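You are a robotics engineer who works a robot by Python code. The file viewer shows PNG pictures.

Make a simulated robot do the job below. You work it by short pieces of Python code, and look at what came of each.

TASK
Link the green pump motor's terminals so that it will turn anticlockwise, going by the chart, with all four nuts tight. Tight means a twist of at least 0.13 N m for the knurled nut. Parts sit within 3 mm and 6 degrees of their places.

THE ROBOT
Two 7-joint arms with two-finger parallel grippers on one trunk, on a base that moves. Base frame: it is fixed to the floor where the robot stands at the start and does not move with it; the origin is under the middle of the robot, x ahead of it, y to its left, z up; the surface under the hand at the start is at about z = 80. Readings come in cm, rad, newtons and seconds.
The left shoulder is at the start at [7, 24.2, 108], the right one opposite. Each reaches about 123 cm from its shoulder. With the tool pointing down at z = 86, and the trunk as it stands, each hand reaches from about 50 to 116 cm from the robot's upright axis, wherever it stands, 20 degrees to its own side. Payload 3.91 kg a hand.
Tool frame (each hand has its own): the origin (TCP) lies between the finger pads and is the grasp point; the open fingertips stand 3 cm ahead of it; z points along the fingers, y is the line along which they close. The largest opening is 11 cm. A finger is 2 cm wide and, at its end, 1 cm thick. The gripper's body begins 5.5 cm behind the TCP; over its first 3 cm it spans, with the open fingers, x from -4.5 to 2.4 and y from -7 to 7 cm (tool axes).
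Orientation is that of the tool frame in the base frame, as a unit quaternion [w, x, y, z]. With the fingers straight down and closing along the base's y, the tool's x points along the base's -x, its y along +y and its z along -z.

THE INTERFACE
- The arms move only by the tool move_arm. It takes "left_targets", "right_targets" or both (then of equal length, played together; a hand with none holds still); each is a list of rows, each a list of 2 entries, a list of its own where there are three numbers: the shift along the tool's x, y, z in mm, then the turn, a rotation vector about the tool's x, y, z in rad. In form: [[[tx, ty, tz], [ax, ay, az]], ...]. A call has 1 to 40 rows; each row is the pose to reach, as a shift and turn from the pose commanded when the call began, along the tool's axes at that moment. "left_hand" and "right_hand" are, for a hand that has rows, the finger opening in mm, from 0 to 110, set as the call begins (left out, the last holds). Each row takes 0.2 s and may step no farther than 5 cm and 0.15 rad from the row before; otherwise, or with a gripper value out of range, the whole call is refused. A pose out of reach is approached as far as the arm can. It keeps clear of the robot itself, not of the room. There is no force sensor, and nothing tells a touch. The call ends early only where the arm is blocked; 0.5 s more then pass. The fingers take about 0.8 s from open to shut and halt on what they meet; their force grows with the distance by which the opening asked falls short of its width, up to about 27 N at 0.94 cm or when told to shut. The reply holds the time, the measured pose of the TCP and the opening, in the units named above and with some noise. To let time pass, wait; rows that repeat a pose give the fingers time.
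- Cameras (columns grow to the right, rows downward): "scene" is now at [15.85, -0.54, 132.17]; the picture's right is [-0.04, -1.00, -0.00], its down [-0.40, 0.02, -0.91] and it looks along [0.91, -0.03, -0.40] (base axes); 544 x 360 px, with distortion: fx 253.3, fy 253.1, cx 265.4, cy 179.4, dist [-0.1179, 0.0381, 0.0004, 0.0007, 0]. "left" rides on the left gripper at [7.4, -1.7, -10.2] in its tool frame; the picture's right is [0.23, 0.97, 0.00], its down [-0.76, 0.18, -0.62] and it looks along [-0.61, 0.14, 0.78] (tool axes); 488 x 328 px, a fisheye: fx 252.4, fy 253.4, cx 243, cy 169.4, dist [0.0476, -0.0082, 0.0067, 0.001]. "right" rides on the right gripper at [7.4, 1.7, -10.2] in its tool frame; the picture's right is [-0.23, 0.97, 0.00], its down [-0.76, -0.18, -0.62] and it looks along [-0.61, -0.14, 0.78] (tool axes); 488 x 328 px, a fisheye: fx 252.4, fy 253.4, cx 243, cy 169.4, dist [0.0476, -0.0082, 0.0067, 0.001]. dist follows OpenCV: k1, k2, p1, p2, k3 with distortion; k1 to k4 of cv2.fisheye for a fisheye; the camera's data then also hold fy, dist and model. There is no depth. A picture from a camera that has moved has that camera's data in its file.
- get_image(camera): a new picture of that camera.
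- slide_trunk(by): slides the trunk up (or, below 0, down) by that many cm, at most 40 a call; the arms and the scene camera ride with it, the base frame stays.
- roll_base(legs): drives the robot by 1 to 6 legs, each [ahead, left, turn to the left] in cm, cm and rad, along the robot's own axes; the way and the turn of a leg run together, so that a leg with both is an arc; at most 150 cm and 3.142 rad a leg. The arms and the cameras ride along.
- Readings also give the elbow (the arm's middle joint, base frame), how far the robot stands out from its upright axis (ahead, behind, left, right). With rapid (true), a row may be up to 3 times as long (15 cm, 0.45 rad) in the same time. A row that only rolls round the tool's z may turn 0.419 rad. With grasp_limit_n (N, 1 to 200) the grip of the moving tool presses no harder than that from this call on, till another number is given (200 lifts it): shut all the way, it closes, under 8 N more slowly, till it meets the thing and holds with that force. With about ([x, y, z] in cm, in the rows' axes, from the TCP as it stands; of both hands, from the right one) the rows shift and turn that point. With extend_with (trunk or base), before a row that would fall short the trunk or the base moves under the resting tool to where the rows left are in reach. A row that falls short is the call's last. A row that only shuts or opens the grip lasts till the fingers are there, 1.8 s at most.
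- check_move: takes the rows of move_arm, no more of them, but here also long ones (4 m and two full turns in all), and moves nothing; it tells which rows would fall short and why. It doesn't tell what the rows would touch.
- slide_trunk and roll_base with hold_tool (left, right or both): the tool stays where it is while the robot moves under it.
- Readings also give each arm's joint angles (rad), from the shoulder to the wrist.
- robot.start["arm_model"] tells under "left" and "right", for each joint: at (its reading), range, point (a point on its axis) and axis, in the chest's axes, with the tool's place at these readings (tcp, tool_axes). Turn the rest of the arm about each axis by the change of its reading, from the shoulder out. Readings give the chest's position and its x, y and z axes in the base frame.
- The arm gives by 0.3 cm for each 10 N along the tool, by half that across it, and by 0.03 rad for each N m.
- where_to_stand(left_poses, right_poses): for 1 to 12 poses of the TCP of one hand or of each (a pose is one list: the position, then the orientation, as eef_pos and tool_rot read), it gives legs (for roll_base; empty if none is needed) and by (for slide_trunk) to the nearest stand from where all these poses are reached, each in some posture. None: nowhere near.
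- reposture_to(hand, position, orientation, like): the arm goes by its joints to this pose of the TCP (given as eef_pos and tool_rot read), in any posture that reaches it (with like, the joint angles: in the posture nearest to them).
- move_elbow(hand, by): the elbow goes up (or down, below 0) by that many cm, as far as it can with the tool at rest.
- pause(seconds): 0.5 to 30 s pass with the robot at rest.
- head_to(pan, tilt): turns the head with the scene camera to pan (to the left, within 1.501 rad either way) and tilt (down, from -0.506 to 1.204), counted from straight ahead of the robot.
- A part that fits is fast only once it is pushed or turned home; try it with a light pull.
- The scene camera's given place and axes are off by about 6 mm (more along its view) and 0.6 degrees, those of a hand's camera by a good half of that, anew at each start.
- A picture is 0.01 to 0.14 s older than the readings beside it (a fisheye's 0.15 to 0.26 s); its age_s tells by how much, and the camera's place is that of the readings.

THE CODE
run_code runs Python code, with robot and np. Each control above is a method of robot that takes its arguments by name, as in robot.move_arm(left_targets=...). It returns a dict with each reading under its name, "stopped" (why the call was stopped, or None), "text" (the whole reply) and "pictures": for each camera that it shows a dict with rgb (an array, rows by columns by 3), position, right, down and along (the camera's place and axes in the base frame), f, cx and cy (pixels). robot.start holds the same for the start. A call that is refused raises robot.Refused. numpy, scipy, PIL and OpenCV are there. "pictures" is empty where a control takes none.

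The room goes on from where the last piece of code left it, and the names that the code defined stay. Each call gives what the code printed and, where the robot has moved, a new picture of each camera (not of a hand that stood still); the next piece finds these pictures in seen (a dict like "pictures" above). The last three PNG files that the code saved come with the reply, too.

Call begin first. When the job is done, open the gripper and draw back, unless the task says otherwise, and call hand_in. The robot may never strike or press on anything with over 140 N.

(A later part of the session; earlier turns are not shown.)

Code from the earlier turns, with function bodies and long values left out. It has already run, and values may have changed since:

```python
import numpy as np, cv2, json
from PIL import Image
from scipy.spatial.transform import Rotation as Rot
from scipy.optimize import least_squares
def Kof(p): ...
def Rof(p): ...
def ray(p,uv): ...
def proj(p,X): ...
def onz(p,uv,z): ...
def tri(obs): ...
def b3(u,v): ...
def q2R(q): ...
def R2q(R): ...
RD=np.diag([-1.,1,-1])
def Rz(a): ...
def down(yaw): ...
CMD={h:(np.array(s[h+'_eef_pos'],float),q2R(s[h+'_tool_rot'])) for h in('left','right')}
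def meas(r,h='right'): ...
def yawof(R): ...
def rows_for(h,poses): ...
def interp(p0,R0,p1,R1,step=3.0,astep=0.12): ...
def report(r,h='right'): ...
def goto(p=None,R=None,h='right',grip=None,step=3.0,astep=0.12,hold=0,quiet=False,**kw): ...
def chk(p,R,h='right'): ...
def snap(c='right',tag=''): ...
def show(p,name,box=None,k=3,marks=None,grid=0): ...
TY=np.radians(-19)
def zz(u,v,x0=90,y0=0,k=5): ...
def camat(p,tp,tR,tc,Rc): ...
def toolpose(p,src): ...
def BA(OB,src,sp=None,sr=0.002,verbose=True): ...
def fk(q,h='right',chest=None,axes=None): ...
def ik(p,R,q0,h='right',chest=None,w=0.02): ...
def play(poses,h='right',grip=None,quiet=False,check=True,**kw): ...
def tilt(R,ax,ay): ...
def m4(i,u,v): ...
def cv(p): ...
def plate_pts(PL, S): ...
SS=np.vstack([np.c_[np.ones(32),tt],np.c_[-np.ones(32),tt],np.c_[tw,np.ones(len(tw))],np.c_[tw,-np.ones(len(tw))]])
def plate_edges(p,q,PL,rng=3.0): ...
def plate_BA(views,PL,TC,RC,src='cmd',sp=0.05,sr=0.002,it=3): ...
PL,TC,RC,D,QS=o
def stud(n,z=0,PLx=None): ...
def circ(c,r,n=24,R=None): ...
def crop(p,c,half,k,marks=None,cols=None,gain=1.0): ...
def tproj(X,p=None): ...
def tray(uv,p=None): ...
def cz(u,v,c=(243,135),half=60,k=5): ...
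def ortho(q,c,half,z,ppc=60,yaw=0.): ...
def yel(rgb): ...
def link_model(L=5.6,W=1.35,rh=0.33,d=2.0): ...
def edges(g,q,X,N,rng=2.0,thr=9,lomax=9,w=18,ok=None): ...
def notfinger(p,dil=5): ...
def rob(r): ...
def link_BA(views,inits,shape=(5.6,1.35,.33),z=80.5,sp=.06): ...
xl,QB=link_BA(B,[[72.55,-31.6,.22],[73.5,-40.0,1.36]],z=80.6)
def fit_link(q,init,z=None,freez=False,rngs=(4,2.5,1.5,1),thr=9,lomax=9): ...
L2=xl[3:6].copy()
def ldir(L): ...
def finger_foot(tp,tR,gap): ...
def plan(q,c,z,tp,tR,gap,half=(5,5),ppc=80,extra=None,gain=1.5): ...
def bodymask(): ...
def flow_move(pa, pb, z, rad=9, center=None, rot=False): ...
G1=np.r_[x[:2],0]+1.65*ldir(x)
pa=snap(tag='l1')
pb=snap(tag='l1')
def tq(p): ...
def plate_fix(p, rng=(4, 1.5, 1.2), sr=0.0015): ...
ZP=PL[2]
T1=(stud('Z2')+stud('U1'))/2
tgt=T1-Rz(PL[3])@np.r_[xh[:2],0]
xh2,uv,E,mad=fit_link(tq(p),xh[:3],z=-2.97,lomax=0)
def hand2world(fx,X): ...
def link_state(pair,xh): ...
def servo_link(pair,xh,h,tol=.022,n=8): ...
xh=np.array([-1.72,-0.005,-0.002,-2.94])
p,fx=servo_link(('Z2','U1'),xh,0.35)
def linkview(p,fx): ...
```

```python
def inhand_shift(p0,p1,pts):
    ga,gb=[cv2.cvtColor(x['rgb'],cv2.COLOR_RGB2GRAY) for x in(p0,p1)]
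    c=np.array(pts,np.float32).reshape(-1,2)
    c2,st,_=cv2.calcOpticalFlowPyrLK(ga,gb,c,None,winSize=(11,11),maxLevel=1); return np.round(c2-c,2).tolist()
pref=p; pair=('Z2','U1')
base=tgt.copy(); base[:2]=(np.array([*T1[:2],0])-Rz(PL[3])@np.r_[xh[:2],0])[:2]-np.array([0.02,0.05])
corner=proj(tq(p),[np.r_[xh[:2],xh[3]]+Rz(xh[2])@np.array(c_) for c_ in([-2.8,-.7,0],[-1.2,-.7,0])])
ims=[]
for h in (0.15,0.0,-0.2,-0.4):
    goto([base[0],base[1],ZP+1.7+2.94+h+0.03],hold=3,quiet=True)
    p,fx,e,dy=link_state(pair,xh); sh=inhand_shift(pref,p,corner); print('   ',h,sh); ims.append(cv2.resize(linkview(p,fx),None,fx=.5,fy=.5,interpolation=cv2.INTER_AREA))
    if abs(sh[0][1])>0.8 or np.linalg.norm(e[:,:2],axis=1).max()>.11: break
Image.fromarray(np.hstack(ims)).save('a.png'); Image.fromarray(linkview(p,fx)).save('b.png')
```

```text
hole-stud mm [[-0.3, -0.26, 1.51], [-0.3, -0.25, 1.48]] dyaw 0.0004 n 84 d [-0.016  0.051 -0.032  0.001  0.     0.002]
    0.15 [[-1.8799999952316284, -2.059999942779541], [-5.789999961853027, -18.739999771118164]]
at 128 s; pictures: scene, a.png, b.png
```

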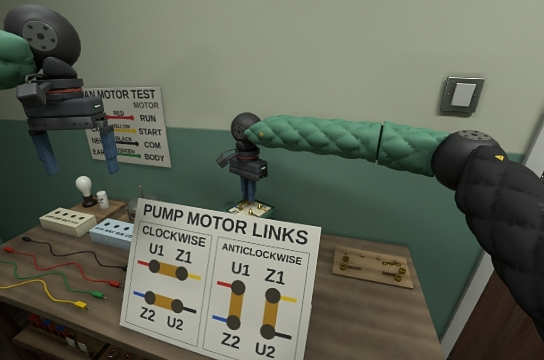

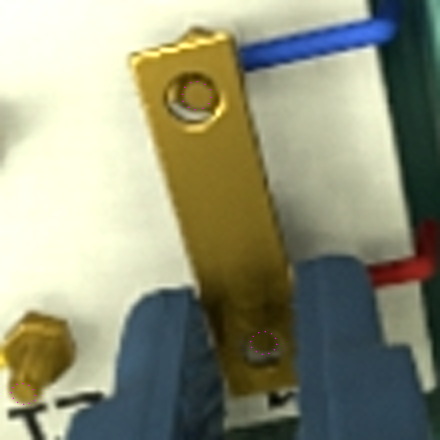

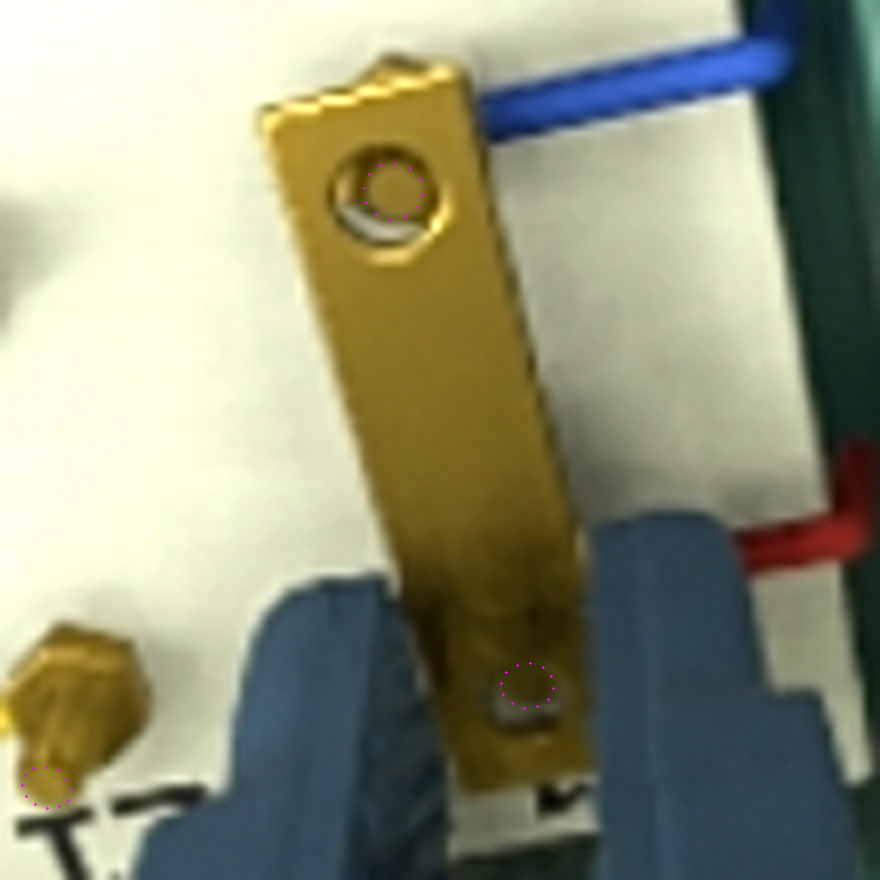

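```python
ims=[]
for h in (-0.05,-0.25,-0.5,-0.8):
    goto([base[0],base[1],ZP+1.7+2.94+h+0.03],hold=3,quiet=True)
    p,fx,e,dy=link_state(pair,xh); xn=fit_link(tq(p),xh[:3],z=xh[3],lomax=0,rngs=(2,1.5,1))[0]; print('   ',h,xn-xh); ims.append(cv2.resize(linkview(p,fx),None,fx=.5,fy=.5,interpolation=cv2.INTER_AREA))
    if np.abs(xn-xh)[:2].max()>0.07 or np.linalg.norm(e[:,:2],axis=1).max()>.11 or fx['d'][2]>.12: break
Image.fromarray(np.hstack(ims)).save('a.png'); Image.fromarray(linkview(p,fx)).save('b.png')
```

```text
hole-stud mm [[-0.25, -0.13, -0.09], [-0.25, -0.11, -0.1]] dyaw 0.0006 n 86 d [-0.005  0.058  0.01   0.001 -0.001  0.003]
    -0.05 [ 0.017 -0.001  0.    -0.   ]
hole-stud mm [[-0.11, 0.03, -1.99], [-0.11, 0.04, -1.97]] dyaw 0.0003 n 85 d [ 0.014  0.062  0.023  0.    -0.001  0.002]
    -0.25 [ 0.018  0.001  0.001 -0.   ]
hole-stud mm [[-0.13, 0.15, -4.62], [-0.13, 0.16, -4.61]] dyaw 0.0003 n 87 d [ 0.02   0.071  0.009  0.001 -0.001  0.002]
    -0.5 [ 0.018 -0.002  0.001 -0.   ]
hole-stud mm [[-0.04, 0.25, -7.28], [-0.04, 0.27, -7.31]] dyaw 0.0004 n 85 d [0.037 0.074 0.04  0.001 0.    0.002]
    -0.8 [ 0.02   0.001  0.002 -0.   ]
at 132 s; pictures: scene, right, a.png, b.png
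```

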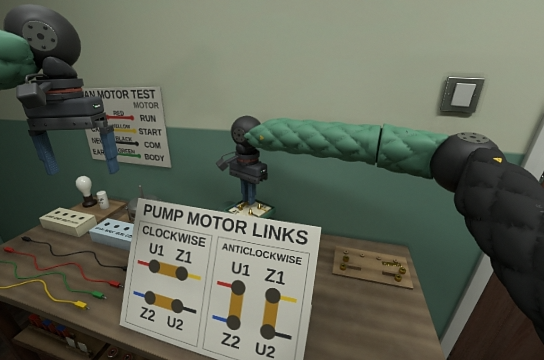

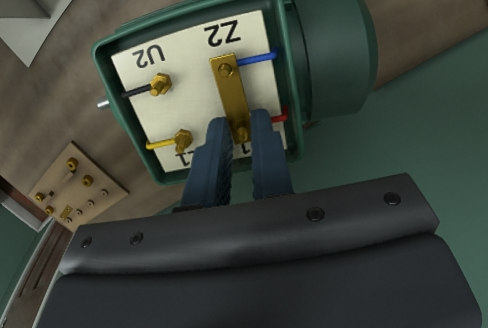

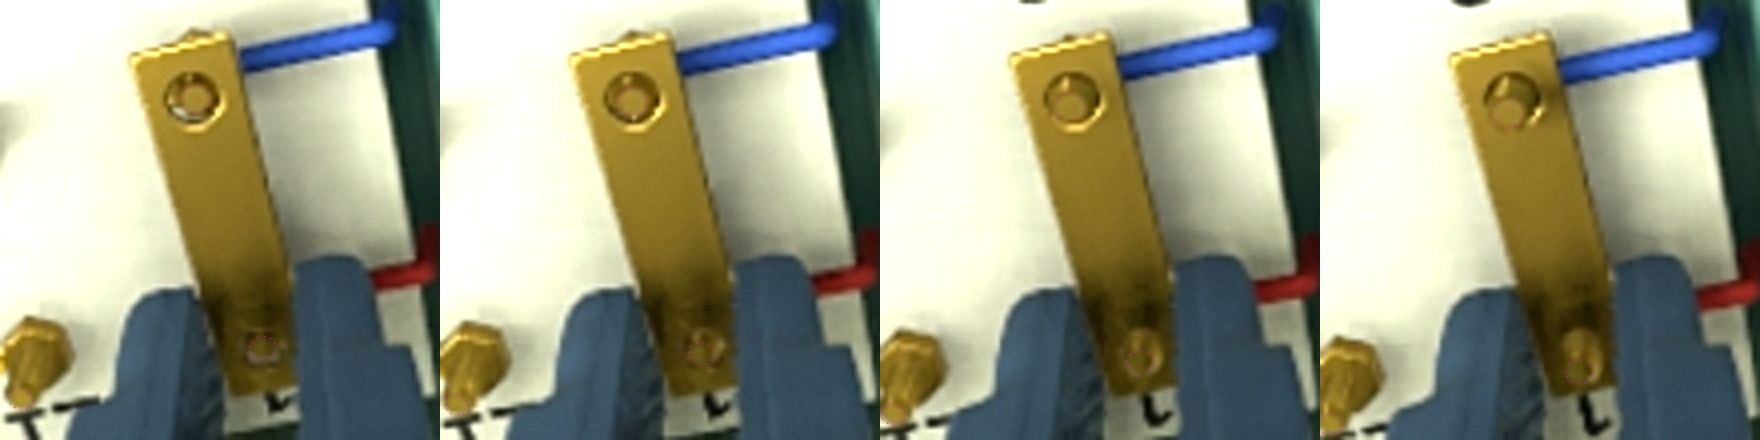

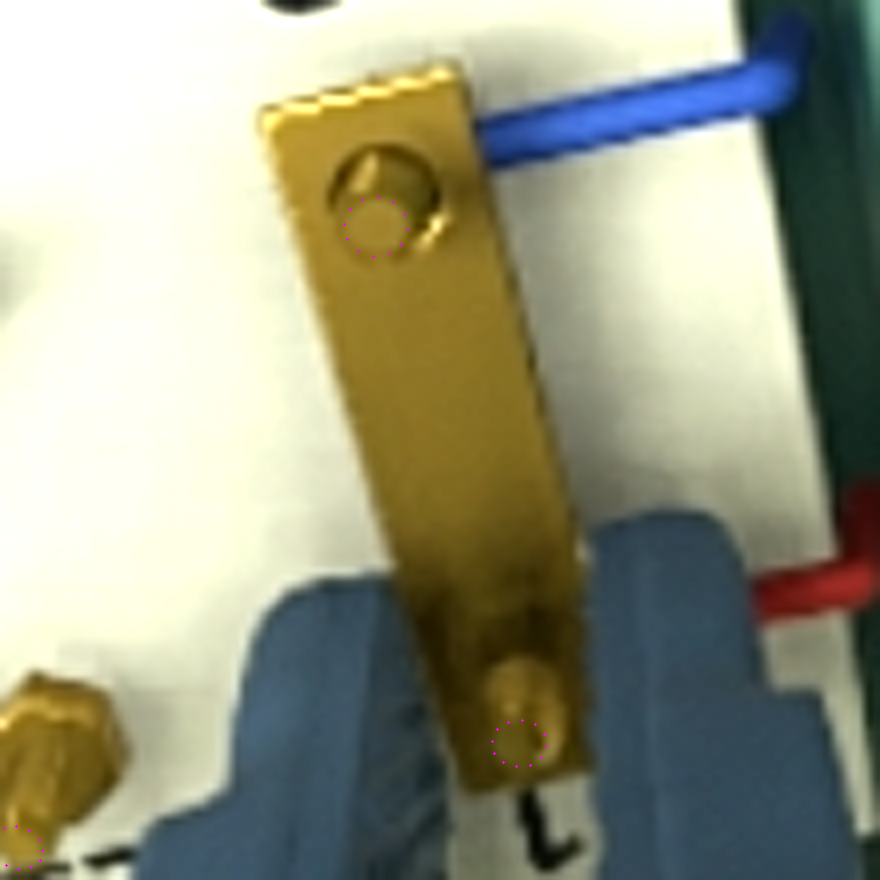

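```python
for h in (-0.95,-1.08):
    goto([base[0],base[1],ZP+1.7+2.94+h],hold=3,quiet=True)
    p,fx,e,dy=link_state(pair,xh); xn=fit_link(tq(p),xh[:3],z=xh[3],lomax=0,rngs=(2,1.5,1))[0]; print('   ',h,xn-xh)
    if np.abs(xn-xh)[:2].max()>0.07 or fx['d'][2]>.12: break
r=goto(grip=20,hold=5); pa=snap()
r=goto([base[0],base[1],102.5],step=.7,hold=2)
r=goto([84,2.8,102],grip=60,hold=4); p=snap(tag='chk'); fx=plate_fix(p); print(fx['d'])
print(fit_link(fx['q'],[*T1[:2],PL[3]],z=ZP+.58,freez=True,lomax=0)[0]-[*T1[:2],PL[3],ZP])
Image.fromarray(np.hstack([crop(pa,(232,100),55,8,gain=1.3),crop(p,(250,105),73,6,gain=1.3)[:876,:876].repeat(1,0)[:880] if False else cv2.resize(crop(p,(250,105),73,6,gain=1.3),(880,880))])).save('a.png')
```

```text
hole-stud mm [[0.06, 0.36, -8.94], [0.06, 0.38, -8.97]] dyaw 0.0004 n 84 d [0.052 0.076 0.053 0.001 0.    0.002]
    -0.95 [ 0.018 -0.003  0.    -0.   ]
hole-stud mm [[0.1, 0.48, -10.6], [0.1, 0.48, -10.62]] dyaw 0.0000 n 85 d [ 0.061  0.08   0.018  0.001 -0.     0.002]
    -1.08 [ 0.018 -0.005 -0.002 -0.   ]
t=135.2 pos [86.47  2.8  98.46] err(mm) [ 2.3 -0.1 -0.3] rot err [0.    0.    0.004] yaw -0.700 gap 1.95 j [1.744, 0.358, -1.67, 1.442, -1.412, 1.548, -1.367] elb [58.47, -39.55, 118.6] 
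t=136.9 pos [ 86.37   2.74 102.57] err(mm) [ 1.3 -0.7  0.7] rot err [0.    0.    0.004] yaw -0.700 gap 1.95 j [1.777, 0.353, -1.644, 1.428, -1.386, 1.59, -1.372] elb [57.81, -39.73, 120.4] 
t=138.2 pos [ 83.9    2.81 102.  ] err(mm) [-1.   0.1  0. ] rot err [-0.002  0.001  0.004] yaw -0.700 gap 5.99 j [1.777, 0.377, -1.653, 1.499, -1.388, 1.574, -1.326] elb [57.65, -40.73, 120.77] 
[-0.022  0.025 -0.024 -0.    -0.     0.003]
[ 0.122 -0.052  0.003  0.306]
at 138 s; pictures: scene, right, a.png
```

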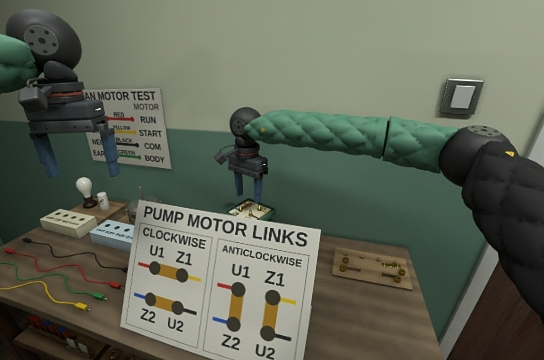

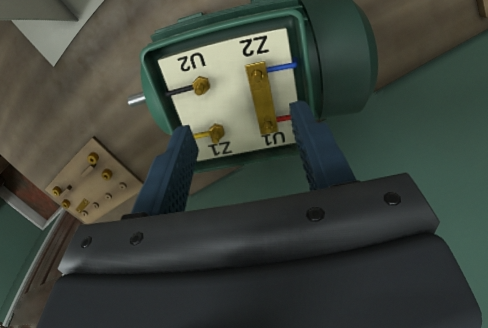

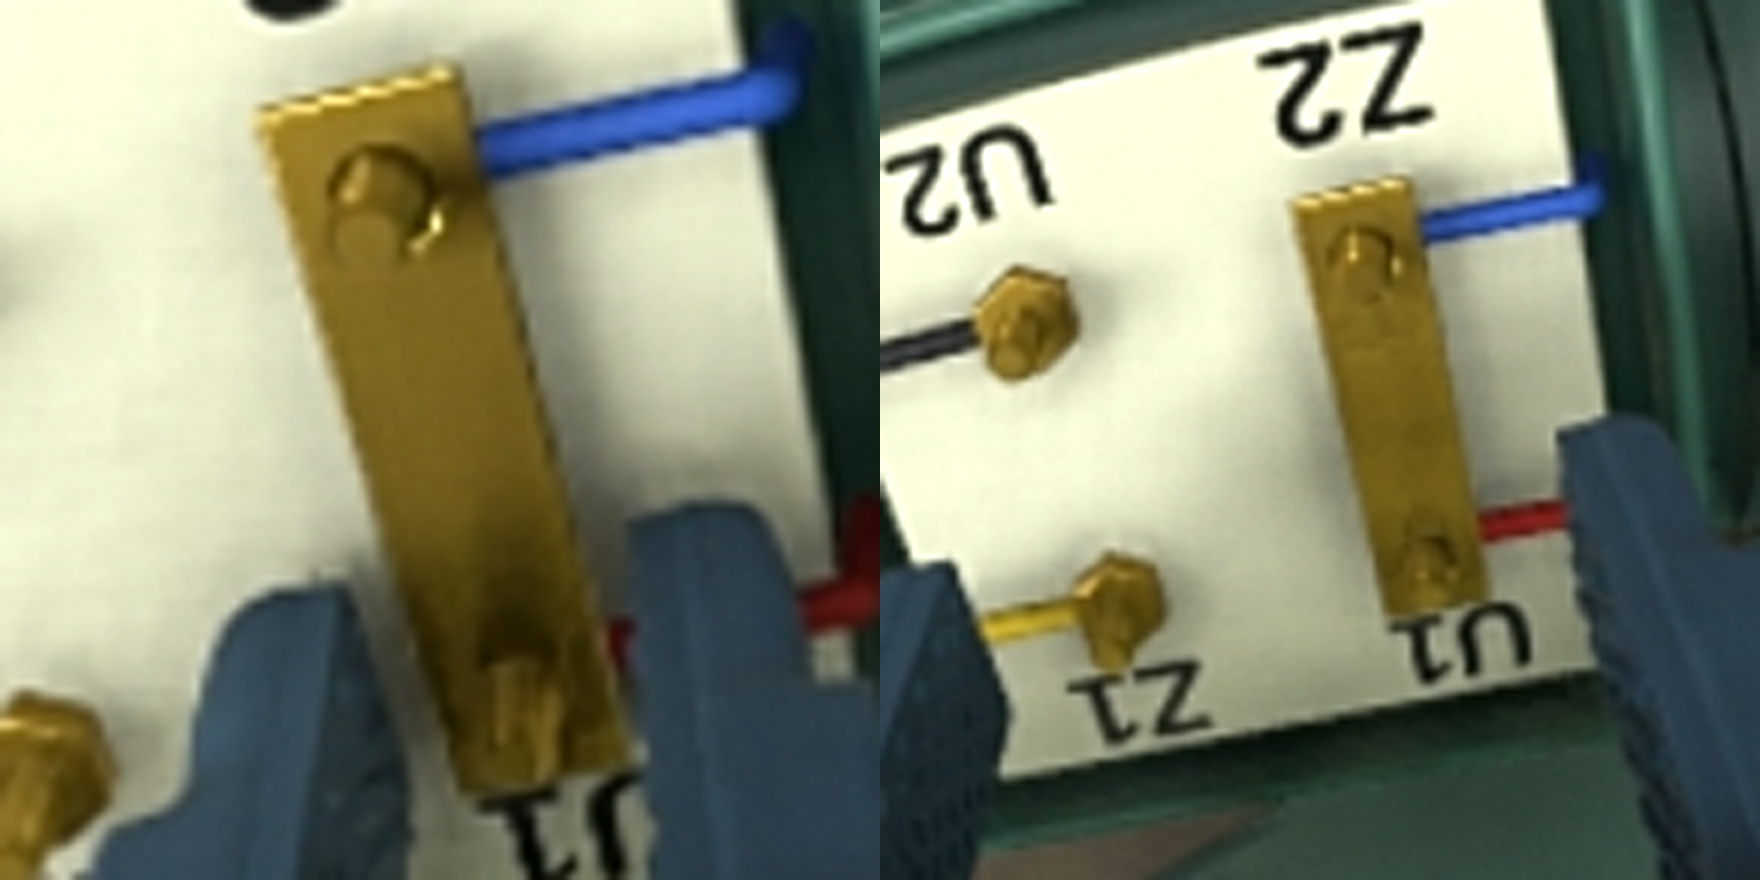

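```python
def cyl_sil(cam,c,z0,z1,r,na=14,ns=3):
    v=cam[:2]-c[:2]; d=np.linalg.norm(v); ph=np.arctan2(v[1],v[0]); al=np.arccos(min(r/d,.999))
    A=np.r_[np.linspace(-al+.15,al-.15,na),np.linspace(al+.1,2*np.pi-al-.1,na),[al]*ns,[-al]*ns]+ph
    Z=np.r_[[z0]*na,[z1]*na,np.linspace(z0,z1,ns+2)[1:-1],np.linspace(z0,z1,ns+2)[1:-1]]
    N=np.c_[np.cos(A),np.sin(A),0*A]; return np.c_[c[0]+r*N[:,0],c[1]+r*N[:,1],Z],N
NU={'A':[72.6,-24.3],'B':[76.0,-26.3],'C':[67.1,-38.7],'D':[70.7,-38.5]}
x=np.r_[np.ravel(list(NU.values())),80.68,81.85,0.9]
def ngeo(x,q):
    o=[cyl_sil(q['position'],x[2*i:2*i+2],x[8],x[9],x[10]) for i in range(4)]; return np.vstack([a for a,b in o]),np.vstack([b for a,b in o])
for it,rg in enumerate((4,2.5,1.5,1)):
    Es=[edges(yel(q['rgb']),q,*ngeo(x,q),rg,ok=notfinger(q),thr=8) for q in QB]
    f=lambda x:rob(np.concatenate([((proj(q,ngeo(x,q)[0])[E[:,0].astype(int)]-E[:,1:3])*E[:,3:]).sum(1) for q,E in zip(QB,Es)])/.4)
    o=least_squares(f,x); x=o.x
print(x,np.median(np.abs(o.fun))*.4,[len(E) for E in Es]); XN=x.copy()
NU={k:x[2*i:2*i+2].copy() for i,k in enumerate('ABCD')}
rows=[]
for n,ks in (('D',(0,1,3,4,5)),('A',(0,1,2,7,8)),('C',(0,3,4,5,6))):
    rows.append(np.hstack([crop(QB[k],proj(QB[k],[*NU[n],81.3]),22,8,[proj(QB[k],cyl_sil(QB[k]['position'],NU[n],*x[8:11])[0]),proj(QB[k],circ([*NU[n],x[9]],.33,12))],gain=1.6) for k in ks]))
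Image.fromarray(np.vstack(rows)).save('a.png')
Image.fromarray(np.hstack([plan(QB[k],NU['D'],z_,[*NU['D'],84],down(TY),2.6,half=(4,4)) for k,z_ in((4,81.3),(5,81.3))])).save('b.png')
```

```text
[ 72.606 -24.444  75.972 -26.423  67.117 -38.696  70.675 -38.478  80.745  81.794   0.869] 0.155003204720922 [113, 106, 98, 135, 102, 30, 19, 47, 101]
at 138 s; pictures: a.png, b.png
```

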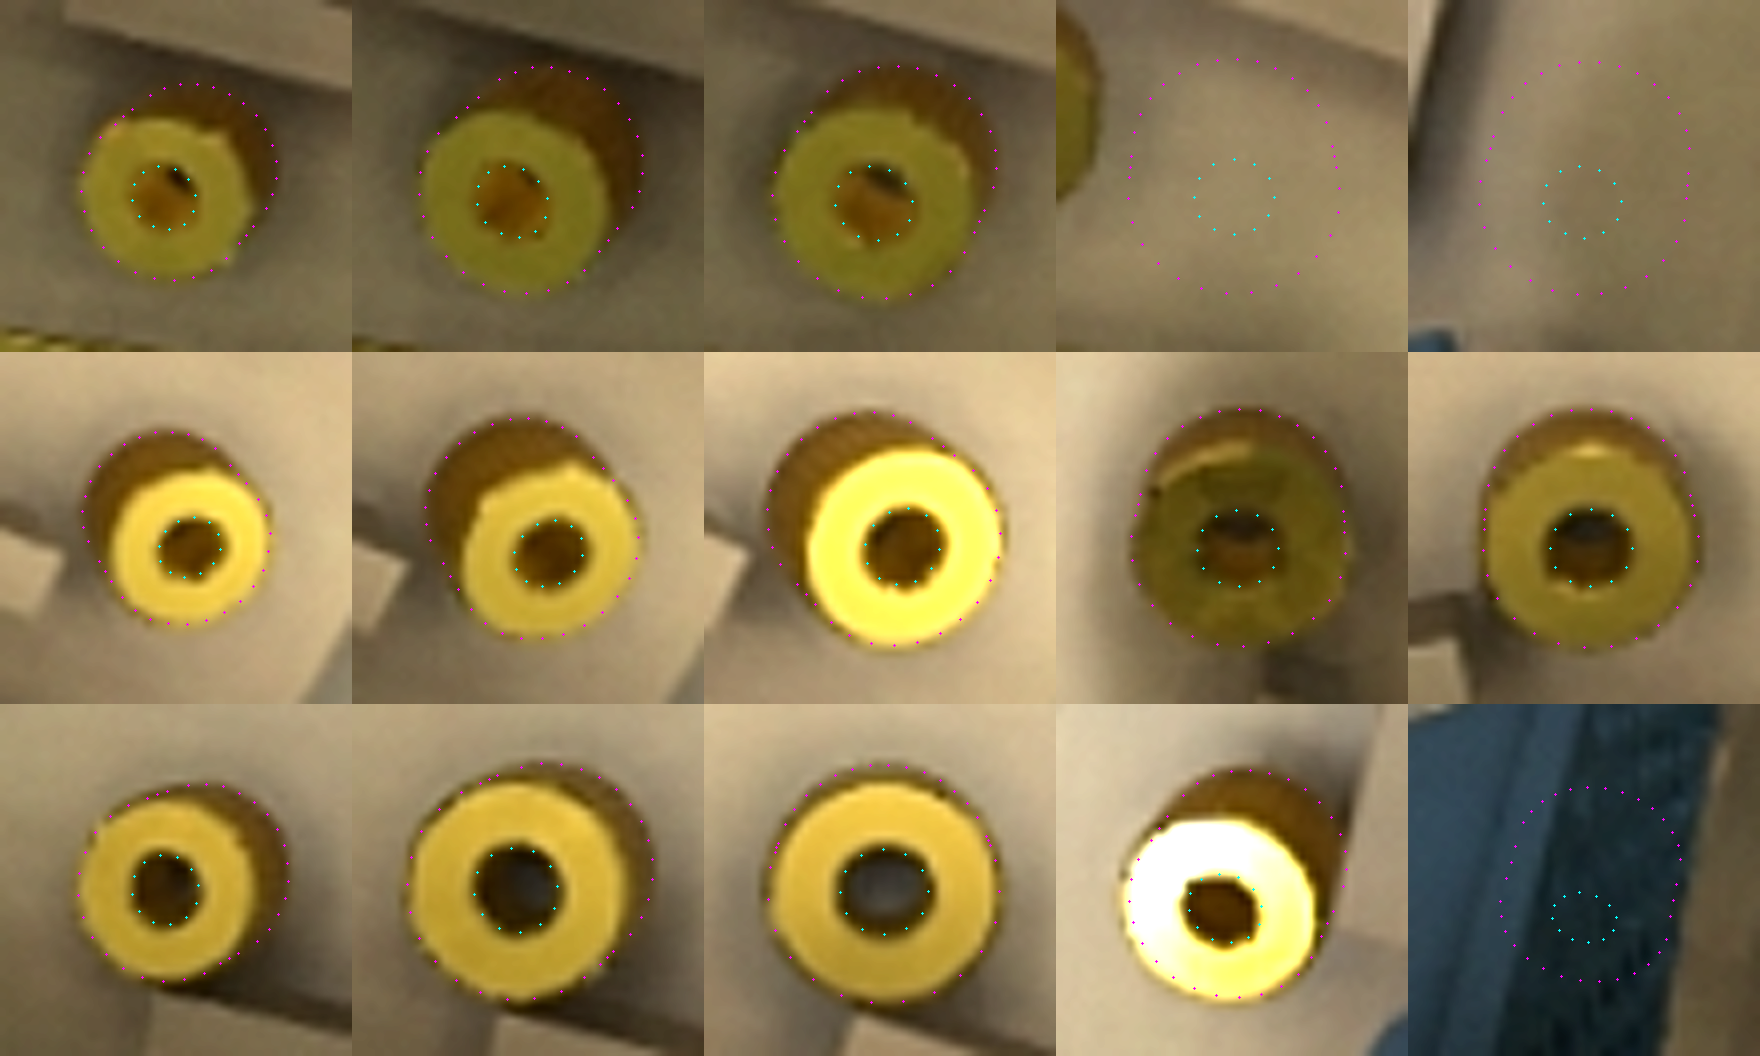

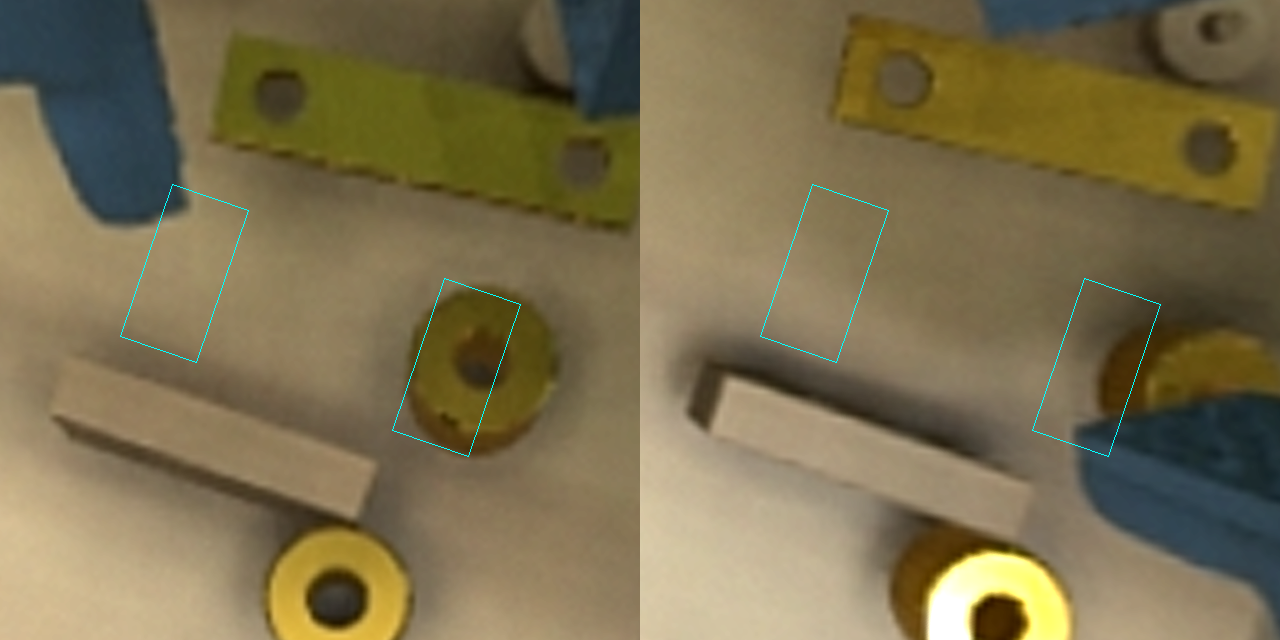

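```python
goto([84,2.8,111],grip=20)
Y2=L2[2]-np.pi
G2=np.r_[L2[:2],0]+0.5*ldir(L2)
goto([73,-32,111],down(-1.2))
r=goto([G2[0],G2[1],91],down(Y2),hold=3); pa=snap(tag='l2')
r=goto([G2[0],G2[1],87],down(Y2),hold=3); p=snap(tag='l2'); q=cv(p)
x,uv,E,mad=fit_link(q,L2); print(x,L2,len(E),mad)
Image.fromarray(np.hstack([crop(p,(240,100),80,5,[uv,E[:,1:3]],gain=1.5),plan(cv(pa),L2,80.7,p['cp'],p['cR'],2.0)])).save('a.png')
```

```text
t=139.3 pos [ 84.1    2.91 110.78] err(mm) [ 1.   1.1 -2.2] rot err [-0.004  0.001  0.004] yaw -0.700 gap 3.54 j [1.848, 0.36, -1.597, 1.443, -1.326, 1.67, -1.347] elb [56.83, -39.84, 124.76] 
t=142.8 pos [ 73.08 -32.24 110.79] err(mm) [ 0.8 -2.4 -2.1] rot err [ 0.002 -0.001 -0.001] yaw -1.201 gap 2.05 j [1.93, 0.991, -1.642, 1.848, -1.323, 1.731, -1.07] elb [37.72, -67.68, 121.36] 
t=145.7 pos [ 73.39 -39.46  90.96] err(mm) [-0.  -0.4 -0.4] rot err [-0.001  0.004  0.004] yaw -1.789 gap 2.05 j [1.759, 1.11, -1.796, 1.885, -1.511, 1.489, -0.588] elb [34.14, -71.29, 114.24] 
t=146.8 pos [ 73.4  -39.56  87.07] err(mm) [ 0.1 -1.4  0.7] rot err [0.002 0.004 0.004] yaw -1.789 gap 2.05 j [1.707, 1.108, -1.806, 1.881, -1.55, 1.442, -0.586] elb [34.17, -70.97, 113.08] 
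[ 73.322 -39.843   1.351  80.775] [ 73.283 -39.909   1.349] 69 0.15656373347252736
at 147 s; pictures: scene, right, a.png
```

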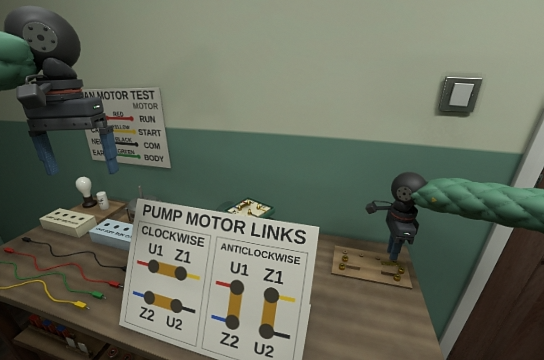

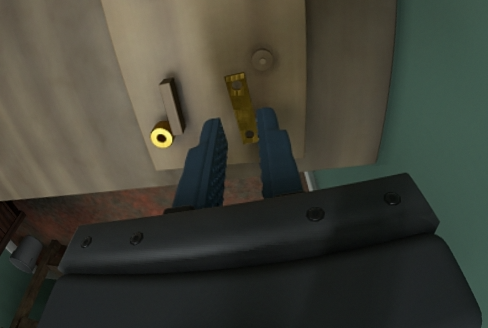

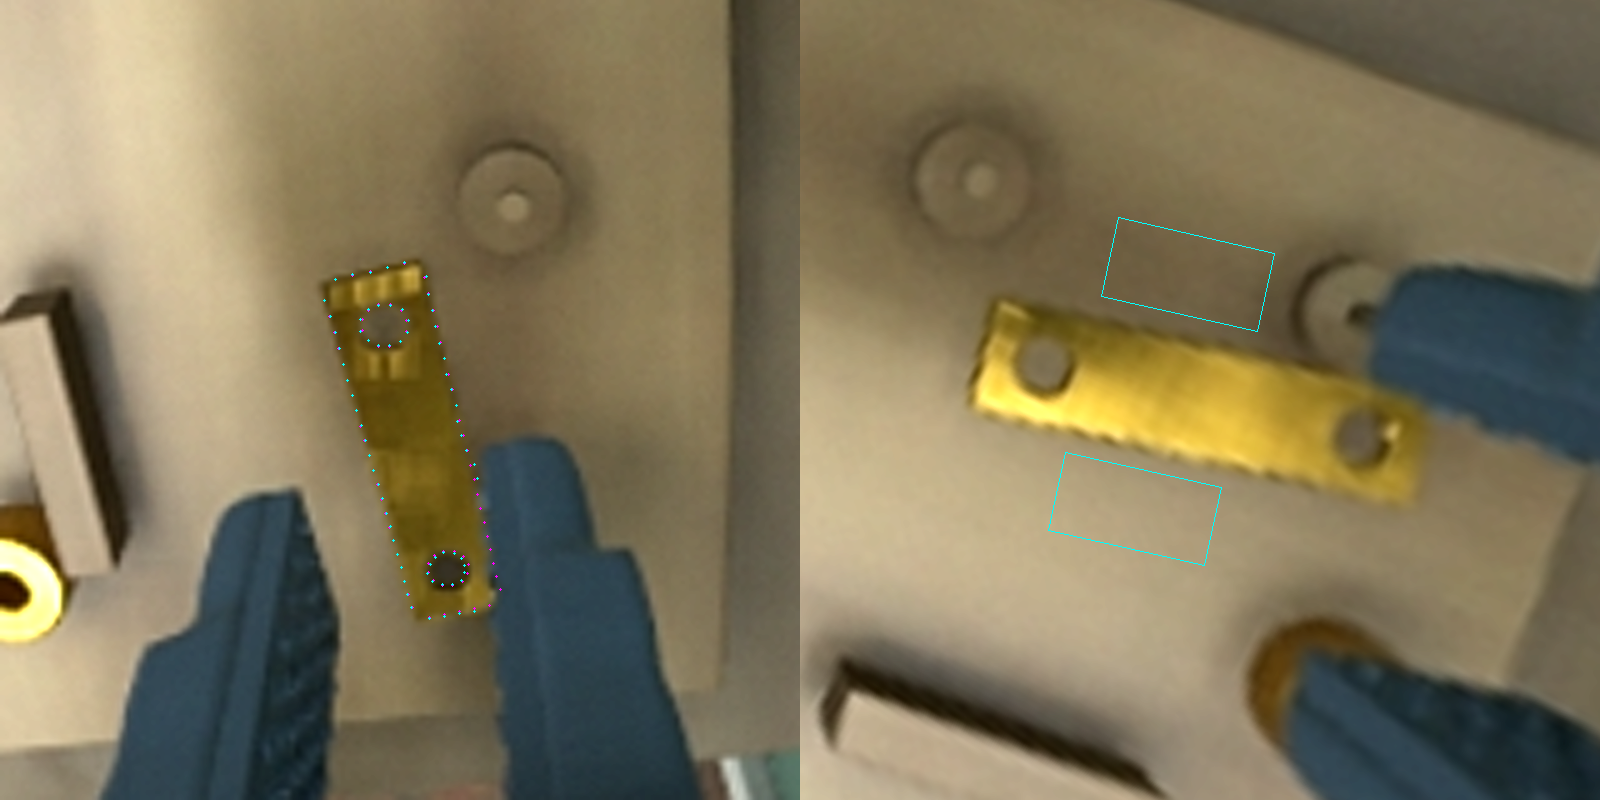

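```python
G2=np.r_[x[:2],0]+0.6*ldir(x); Y2=x[2]-np.pi
r=goto([G2[0],G2[1],85.2],down(Y2),hold=3,quiet=True); p=snap(tag='l2')
x,uv,E,mad=fit_link(cv(p),L2); print(x,'link in tool',p['cR'].T@(x[[0,1,3]]-p['cp']))
assert np.linalg.norm(x[:2]-L2[:2])<.25
G2=np.r_[x[:2],0]+0.6*ldir(x)
r=goto([G2[0],G2[1],84.3],down(Y2),hold=3,quiet=True); pa=snap(tag='l2'); tot=np.zeros(3)
print('link in tool',pa['cR'].T@(fit_link(cv(pa),L2)[0][[0,1,3]]-pa['cp']))
for z in (84.05,83.85,83.7,83.6,83.5,83.4):
    r=goto([G2[0],G2[1],z],hold=3,quiet=True); pb=snap(tag='l2'); d,ro,n=flow_move(pa,pb,80.9); tot+=d
    print(z,'step',d,n,'tot',tot,'tcp',r['right_eef_pos'],r['right_joint angles']); pa=pb
    if tot[2]-(z-84.3)*10>1.3: print('touch'); break
print(fit_link(tq(pb),[-.6,0,0],z=-2.97,freez=True)[0])
Image.fromarray(crop(pb,(240,110),70,6,gain=1.5)).save('a.png')
```

```text
[ 73.199 -39.913   1.353  80.775] link in tool [-0.695 -0.104  4.425]
link in tool [-0.62  -0.039  3.525]
84.05 step [-0.26  -0.337 -3.145] 24 tot [-0.26  -0.337 -3.145] tcp [73.36, -39.34, 84.01] [1.681, 1.1, -1.833, 1.874, -1.576, 1.396, -0.583]
83.85 step [-0.044  0.38  -2.117] 24 tot [-0.304  0.042 -5.262] tcp [73.34, -39.29, 83.85] [1.677, 1.1, -1.833, 1.874, -1.578, 1.393, -0.581]
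83.7 step [-0.038 -0.077 -0.254] 25 tot [-0.342 -0.034 -5.516] tcp [73.33, -39.29, 83.84] [1.676, 1.1, -1.833, 1.874, -1.58, 1.391, -0.581]
83.6 step [-0.    -0.009 -0.048] 25 tot [-0.342 -0.044 -5.564] tcp [73.33, -39.29, 83.84] [1.676, 1.1, -1.833, 1.873, -1.581, 1.391, -0.581]
touch
[-0.451 -0.036  0.008 -3.064]
at 152 s; pictures: scene, right, a.png
```

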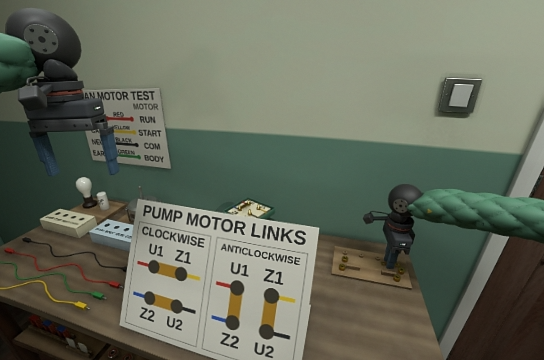

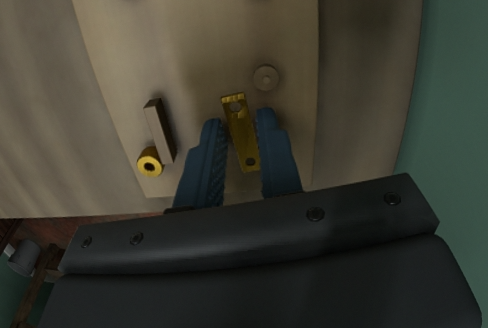

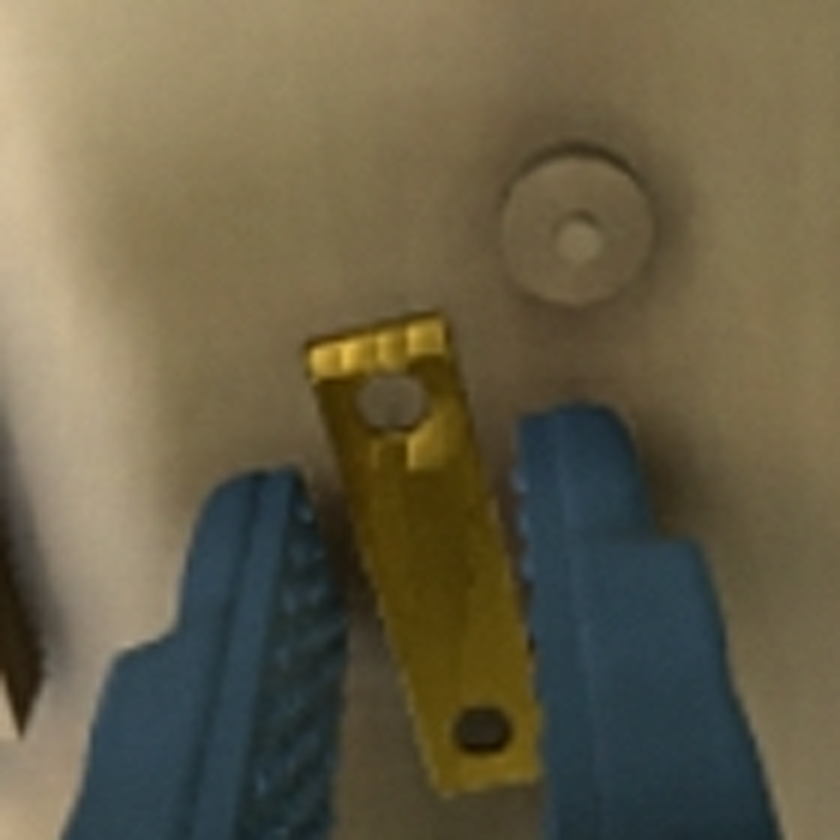

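```python
r=goto([G2[0],G2[1],83.65],grip=0,hold=8,grasp_limit_n=18); pa=snap(tag='l2')
r=goto([G2[0],G2[1],86.5],step=.4,hold=3); pb=snap(tag='l2')
xh,uv,E,mad=fit_link(tq(pb),[.62,0,0],z=-2.94); print(xh,len(E),mad,fit_link(tq(pb),[.62,0,0],z=-2.94,freez=True)[0])
Image.fromarray(np.hstack([crop(pa,(240,125),60,7,gain=1.5),crop(pb,(240,125),60,7,[uv],gain=1.5)])).save('a.png')
```

```text
t=154.7 pos [ 73.35 -39.29  83.84] err(mm) [0.2 0.4 1.9] rot err [ 0.  0. -0.] yaw -1.791 gap 1.31 j [1.676, 1.1, -1.833, 1.873, -1.581, 1.391, -0.581] elb [34.47, -70.66, 112.16] 
t=157.0 pos [ 73.39 -39.35  86.58] err(mm) [ 0.6 -0.2  0.8] rot err [ 0.     0.003 -0.   ] yaw -1.791 gap 1.3 j [1.7, 1.107, -1.81, 1.881, -1.559, 1.431, -0.583] elb [34.08, -71.04, 112.94] 
[ 0.593  0.001 -0.001 -2.94 ] 50 0.13728560392806327 [ 0.6   -0.002 -0.001 -2.955]
at 157 s; pictures: scene, right, a.png
```

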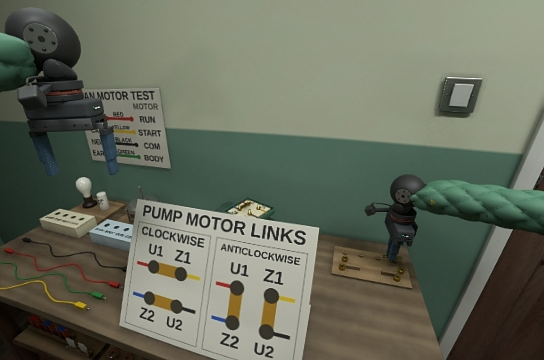

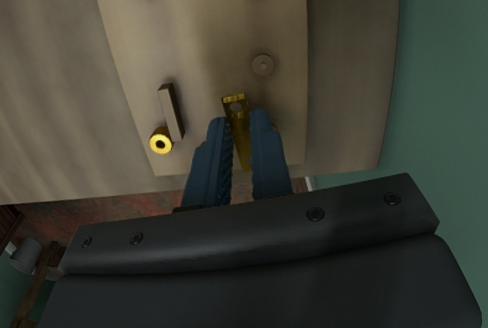

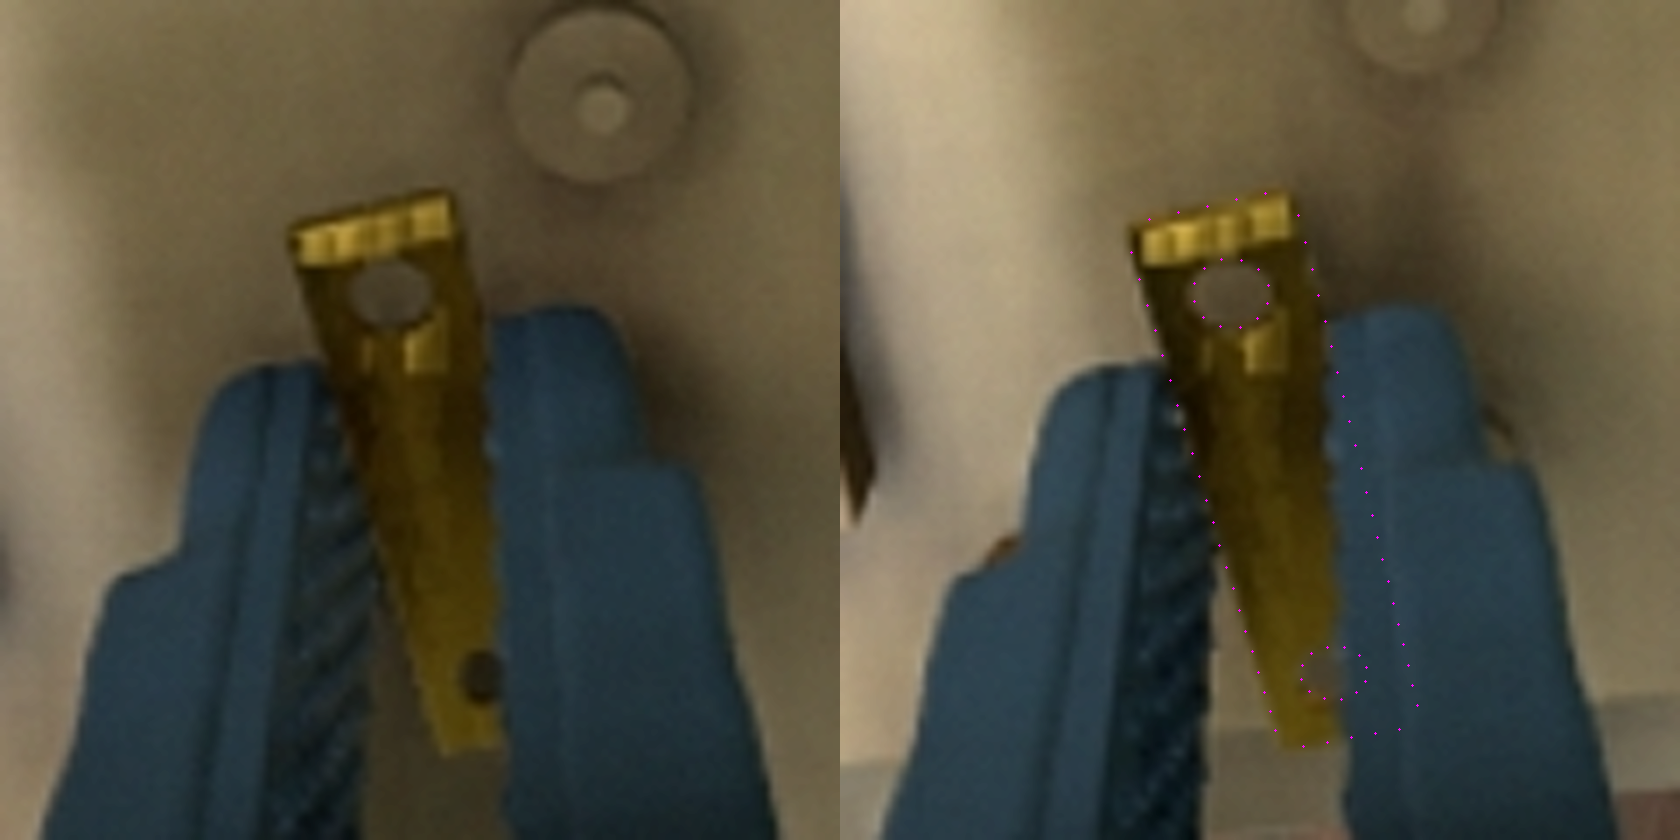

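```python
pair=('U2','Z1'); T2=(stud('U2')+stud('Z1'))/2; tgt=T2-Rz(PL[3])@np.r_[xh[:2],0]
goto([G2[0],G2[1],111],step=2.5,quiet=True)
goto([tgt[0],tgt[1],111],down(PL[3]),step=2.5,quiet=True)
r=goto([tgt[0],tgt[1],ZP+1.7+2.94+1.2],step=1.5,hold=4); ds=[]
p,fx,e,dy=link_state(pair,xh); ds.append(fx['d'][:3])
print('in hand',fit_link(tq(p),xh[:3],z=xh[3],lomax=0,rngs=(2,1.5,1))[0]-xh)
for h in (.6,.35,.18):
    dm=np.mean(ds[-2:],0); goto([tgt[0]-dm[0],tgt[1]-dm[1],ZP+1.7+2.94+h-dm[2]],hold=3,quiet=True)
    p,fx,e,dy=link_state(pair,xh); ds.append(fx['d'][:3])
def linkview(p,fx,c=(238,125)): return crop(p,c,55,8,[proj(fx['q'],np.vstack([circ(stud(n,1.7),.2,12) for n in('U2','Z2','U1','Z1')]))],gain=1.4)
Image.fromarray(linkview(p,fx)).save('a.png')
```

```text
t=166.5 pos [ 81.96   1.43 100.74] err(mm) [ 0.6  1.3 -0.3] rot err [0.003 0.001 0.002] yaw -0.702 gap 1.3 j [1.763, 0.422, -1.641, 1.576, -1.403, 1.571, -1.29] elb [56.65, -43.17, 119.42] 
hole-stud mm [[-2.1, 1.87, 11.67], [-2.1, 1.82, 11.68]] dyaw -0.0011 n 79 d [-0.042  0.276 -0.033  0.    -0.001 -0.   ]
in hand [ 0.007  0.     0.002 -0.   ]
hole-stud mm [[0.3, -0.63, 5.72], [0.3, -0.67, 5.74]] dyaw -0.0009 n 79 d [-0.064  0.208 -0.06   0.    -0.001 -0.   ]
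hole-stud mm [[1.33, -1.21, 3.66], [1.33, -1.26, 3.66]] dyaw -0.0013 n 79 d [-0.031  0.061 -0.03   0.    -0.    -0.001]
hole-stud mm [[0.7, -0.2, 1.99], [0.7, -0.24, 2.01]] dyaw -0.0011 n 83 d [-0.009  0.074 -0.025 -0.001 -0.    -0.   ]
at 169 s; pictures: scene, right, a.png
```

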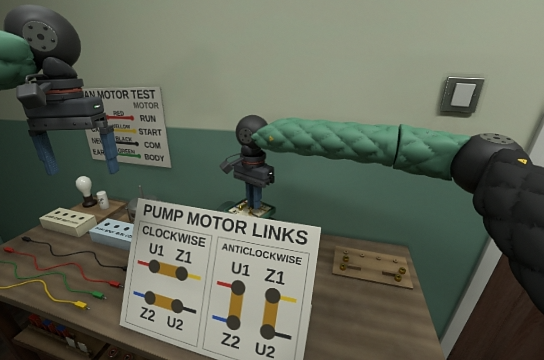

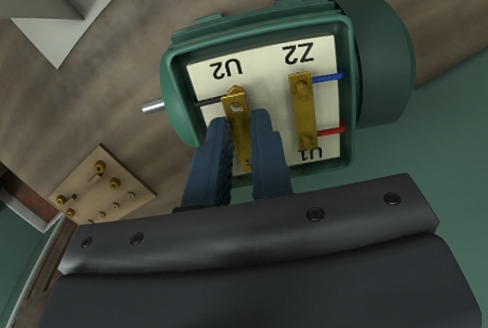

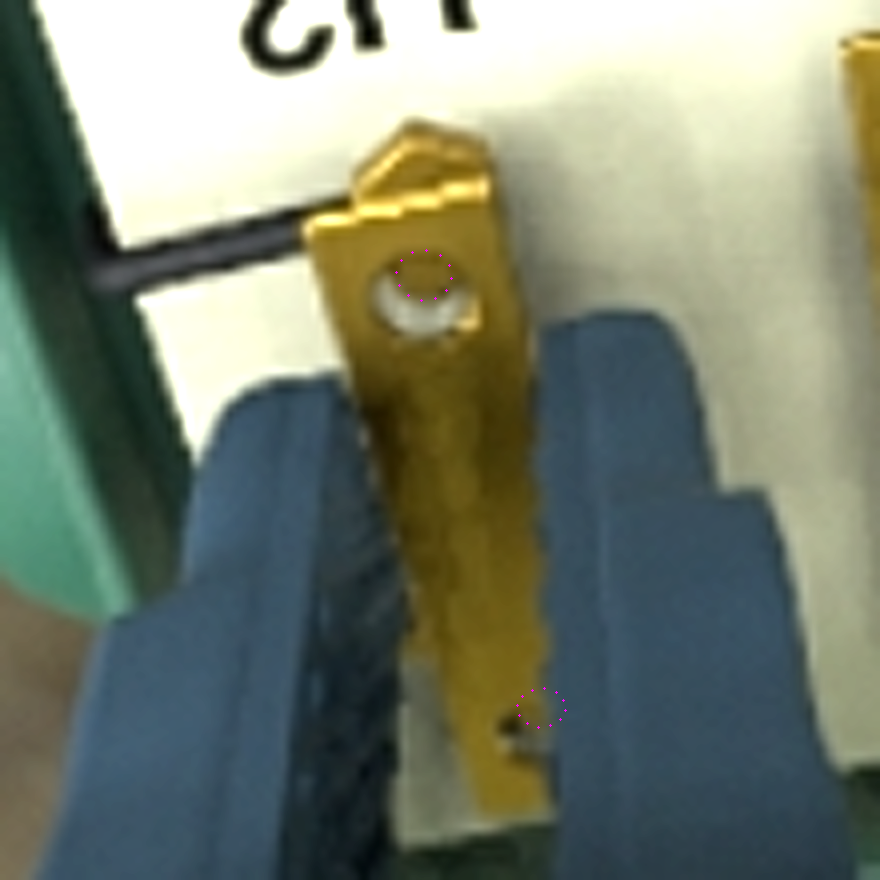

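```python
ims=[]; ok=True
for h in (0.1,-0.05,-0.25,-0.5,-0.8,-1.05):
    dm=np.mean(ds[-2:],0); goto([tgt[0]-dm[0],tgt[1]-dm[1],ZP+1.7+2.94+h],hold=3,quiet=True)
    p,fx,e,dy=link_state(pair,xh); ds.append(fx['d'][:3])
    xn=fit_link(tq(p),xh[:3],z=xh[3],lomax=0,rngs=(2,1.5,1))[0]; print('   ',h,xn-xh); ims.append(cv2.resize(linkview(p,fx),None,fx=.5,fy=.5,interpolation=cv2.INTER_AREA))
    if np.abs(xn-xh)[:2].max()>0.07 or np.linalg.norm(e[:,:2],axis=1).max()>.11 or fx['d'][2]>.12: ok=False; break
print(ok)
Image.fromarray(np.hstack(ims[-4:])).save('a.png'); Image.fromarray(linkview(p,fx)).save('b.png')
```

```text
hole-stud mm [[0.69, -0.11, 0.65], [0.69, -0.16, 0.63]] dyaw -0.0012 n 81 d [ 0.025  0.012 -0.036  0.     0.    -0.001]
    0.1 [ 0.038 -0.005 -0.002 -0.   ]
hole-stud mm [[-0.61, 0.21, -1.28], [-0.61, 0.16, -1.29]] dyaw -0.0013 n 79 d [-0.025  0.096 -0.078  0.     0.    -0.001]
    -0.05 [-0.088 -0.01  -0.003 -0.   ]
False
at 171 s; pictures: scene, right, a.png, b.png
```

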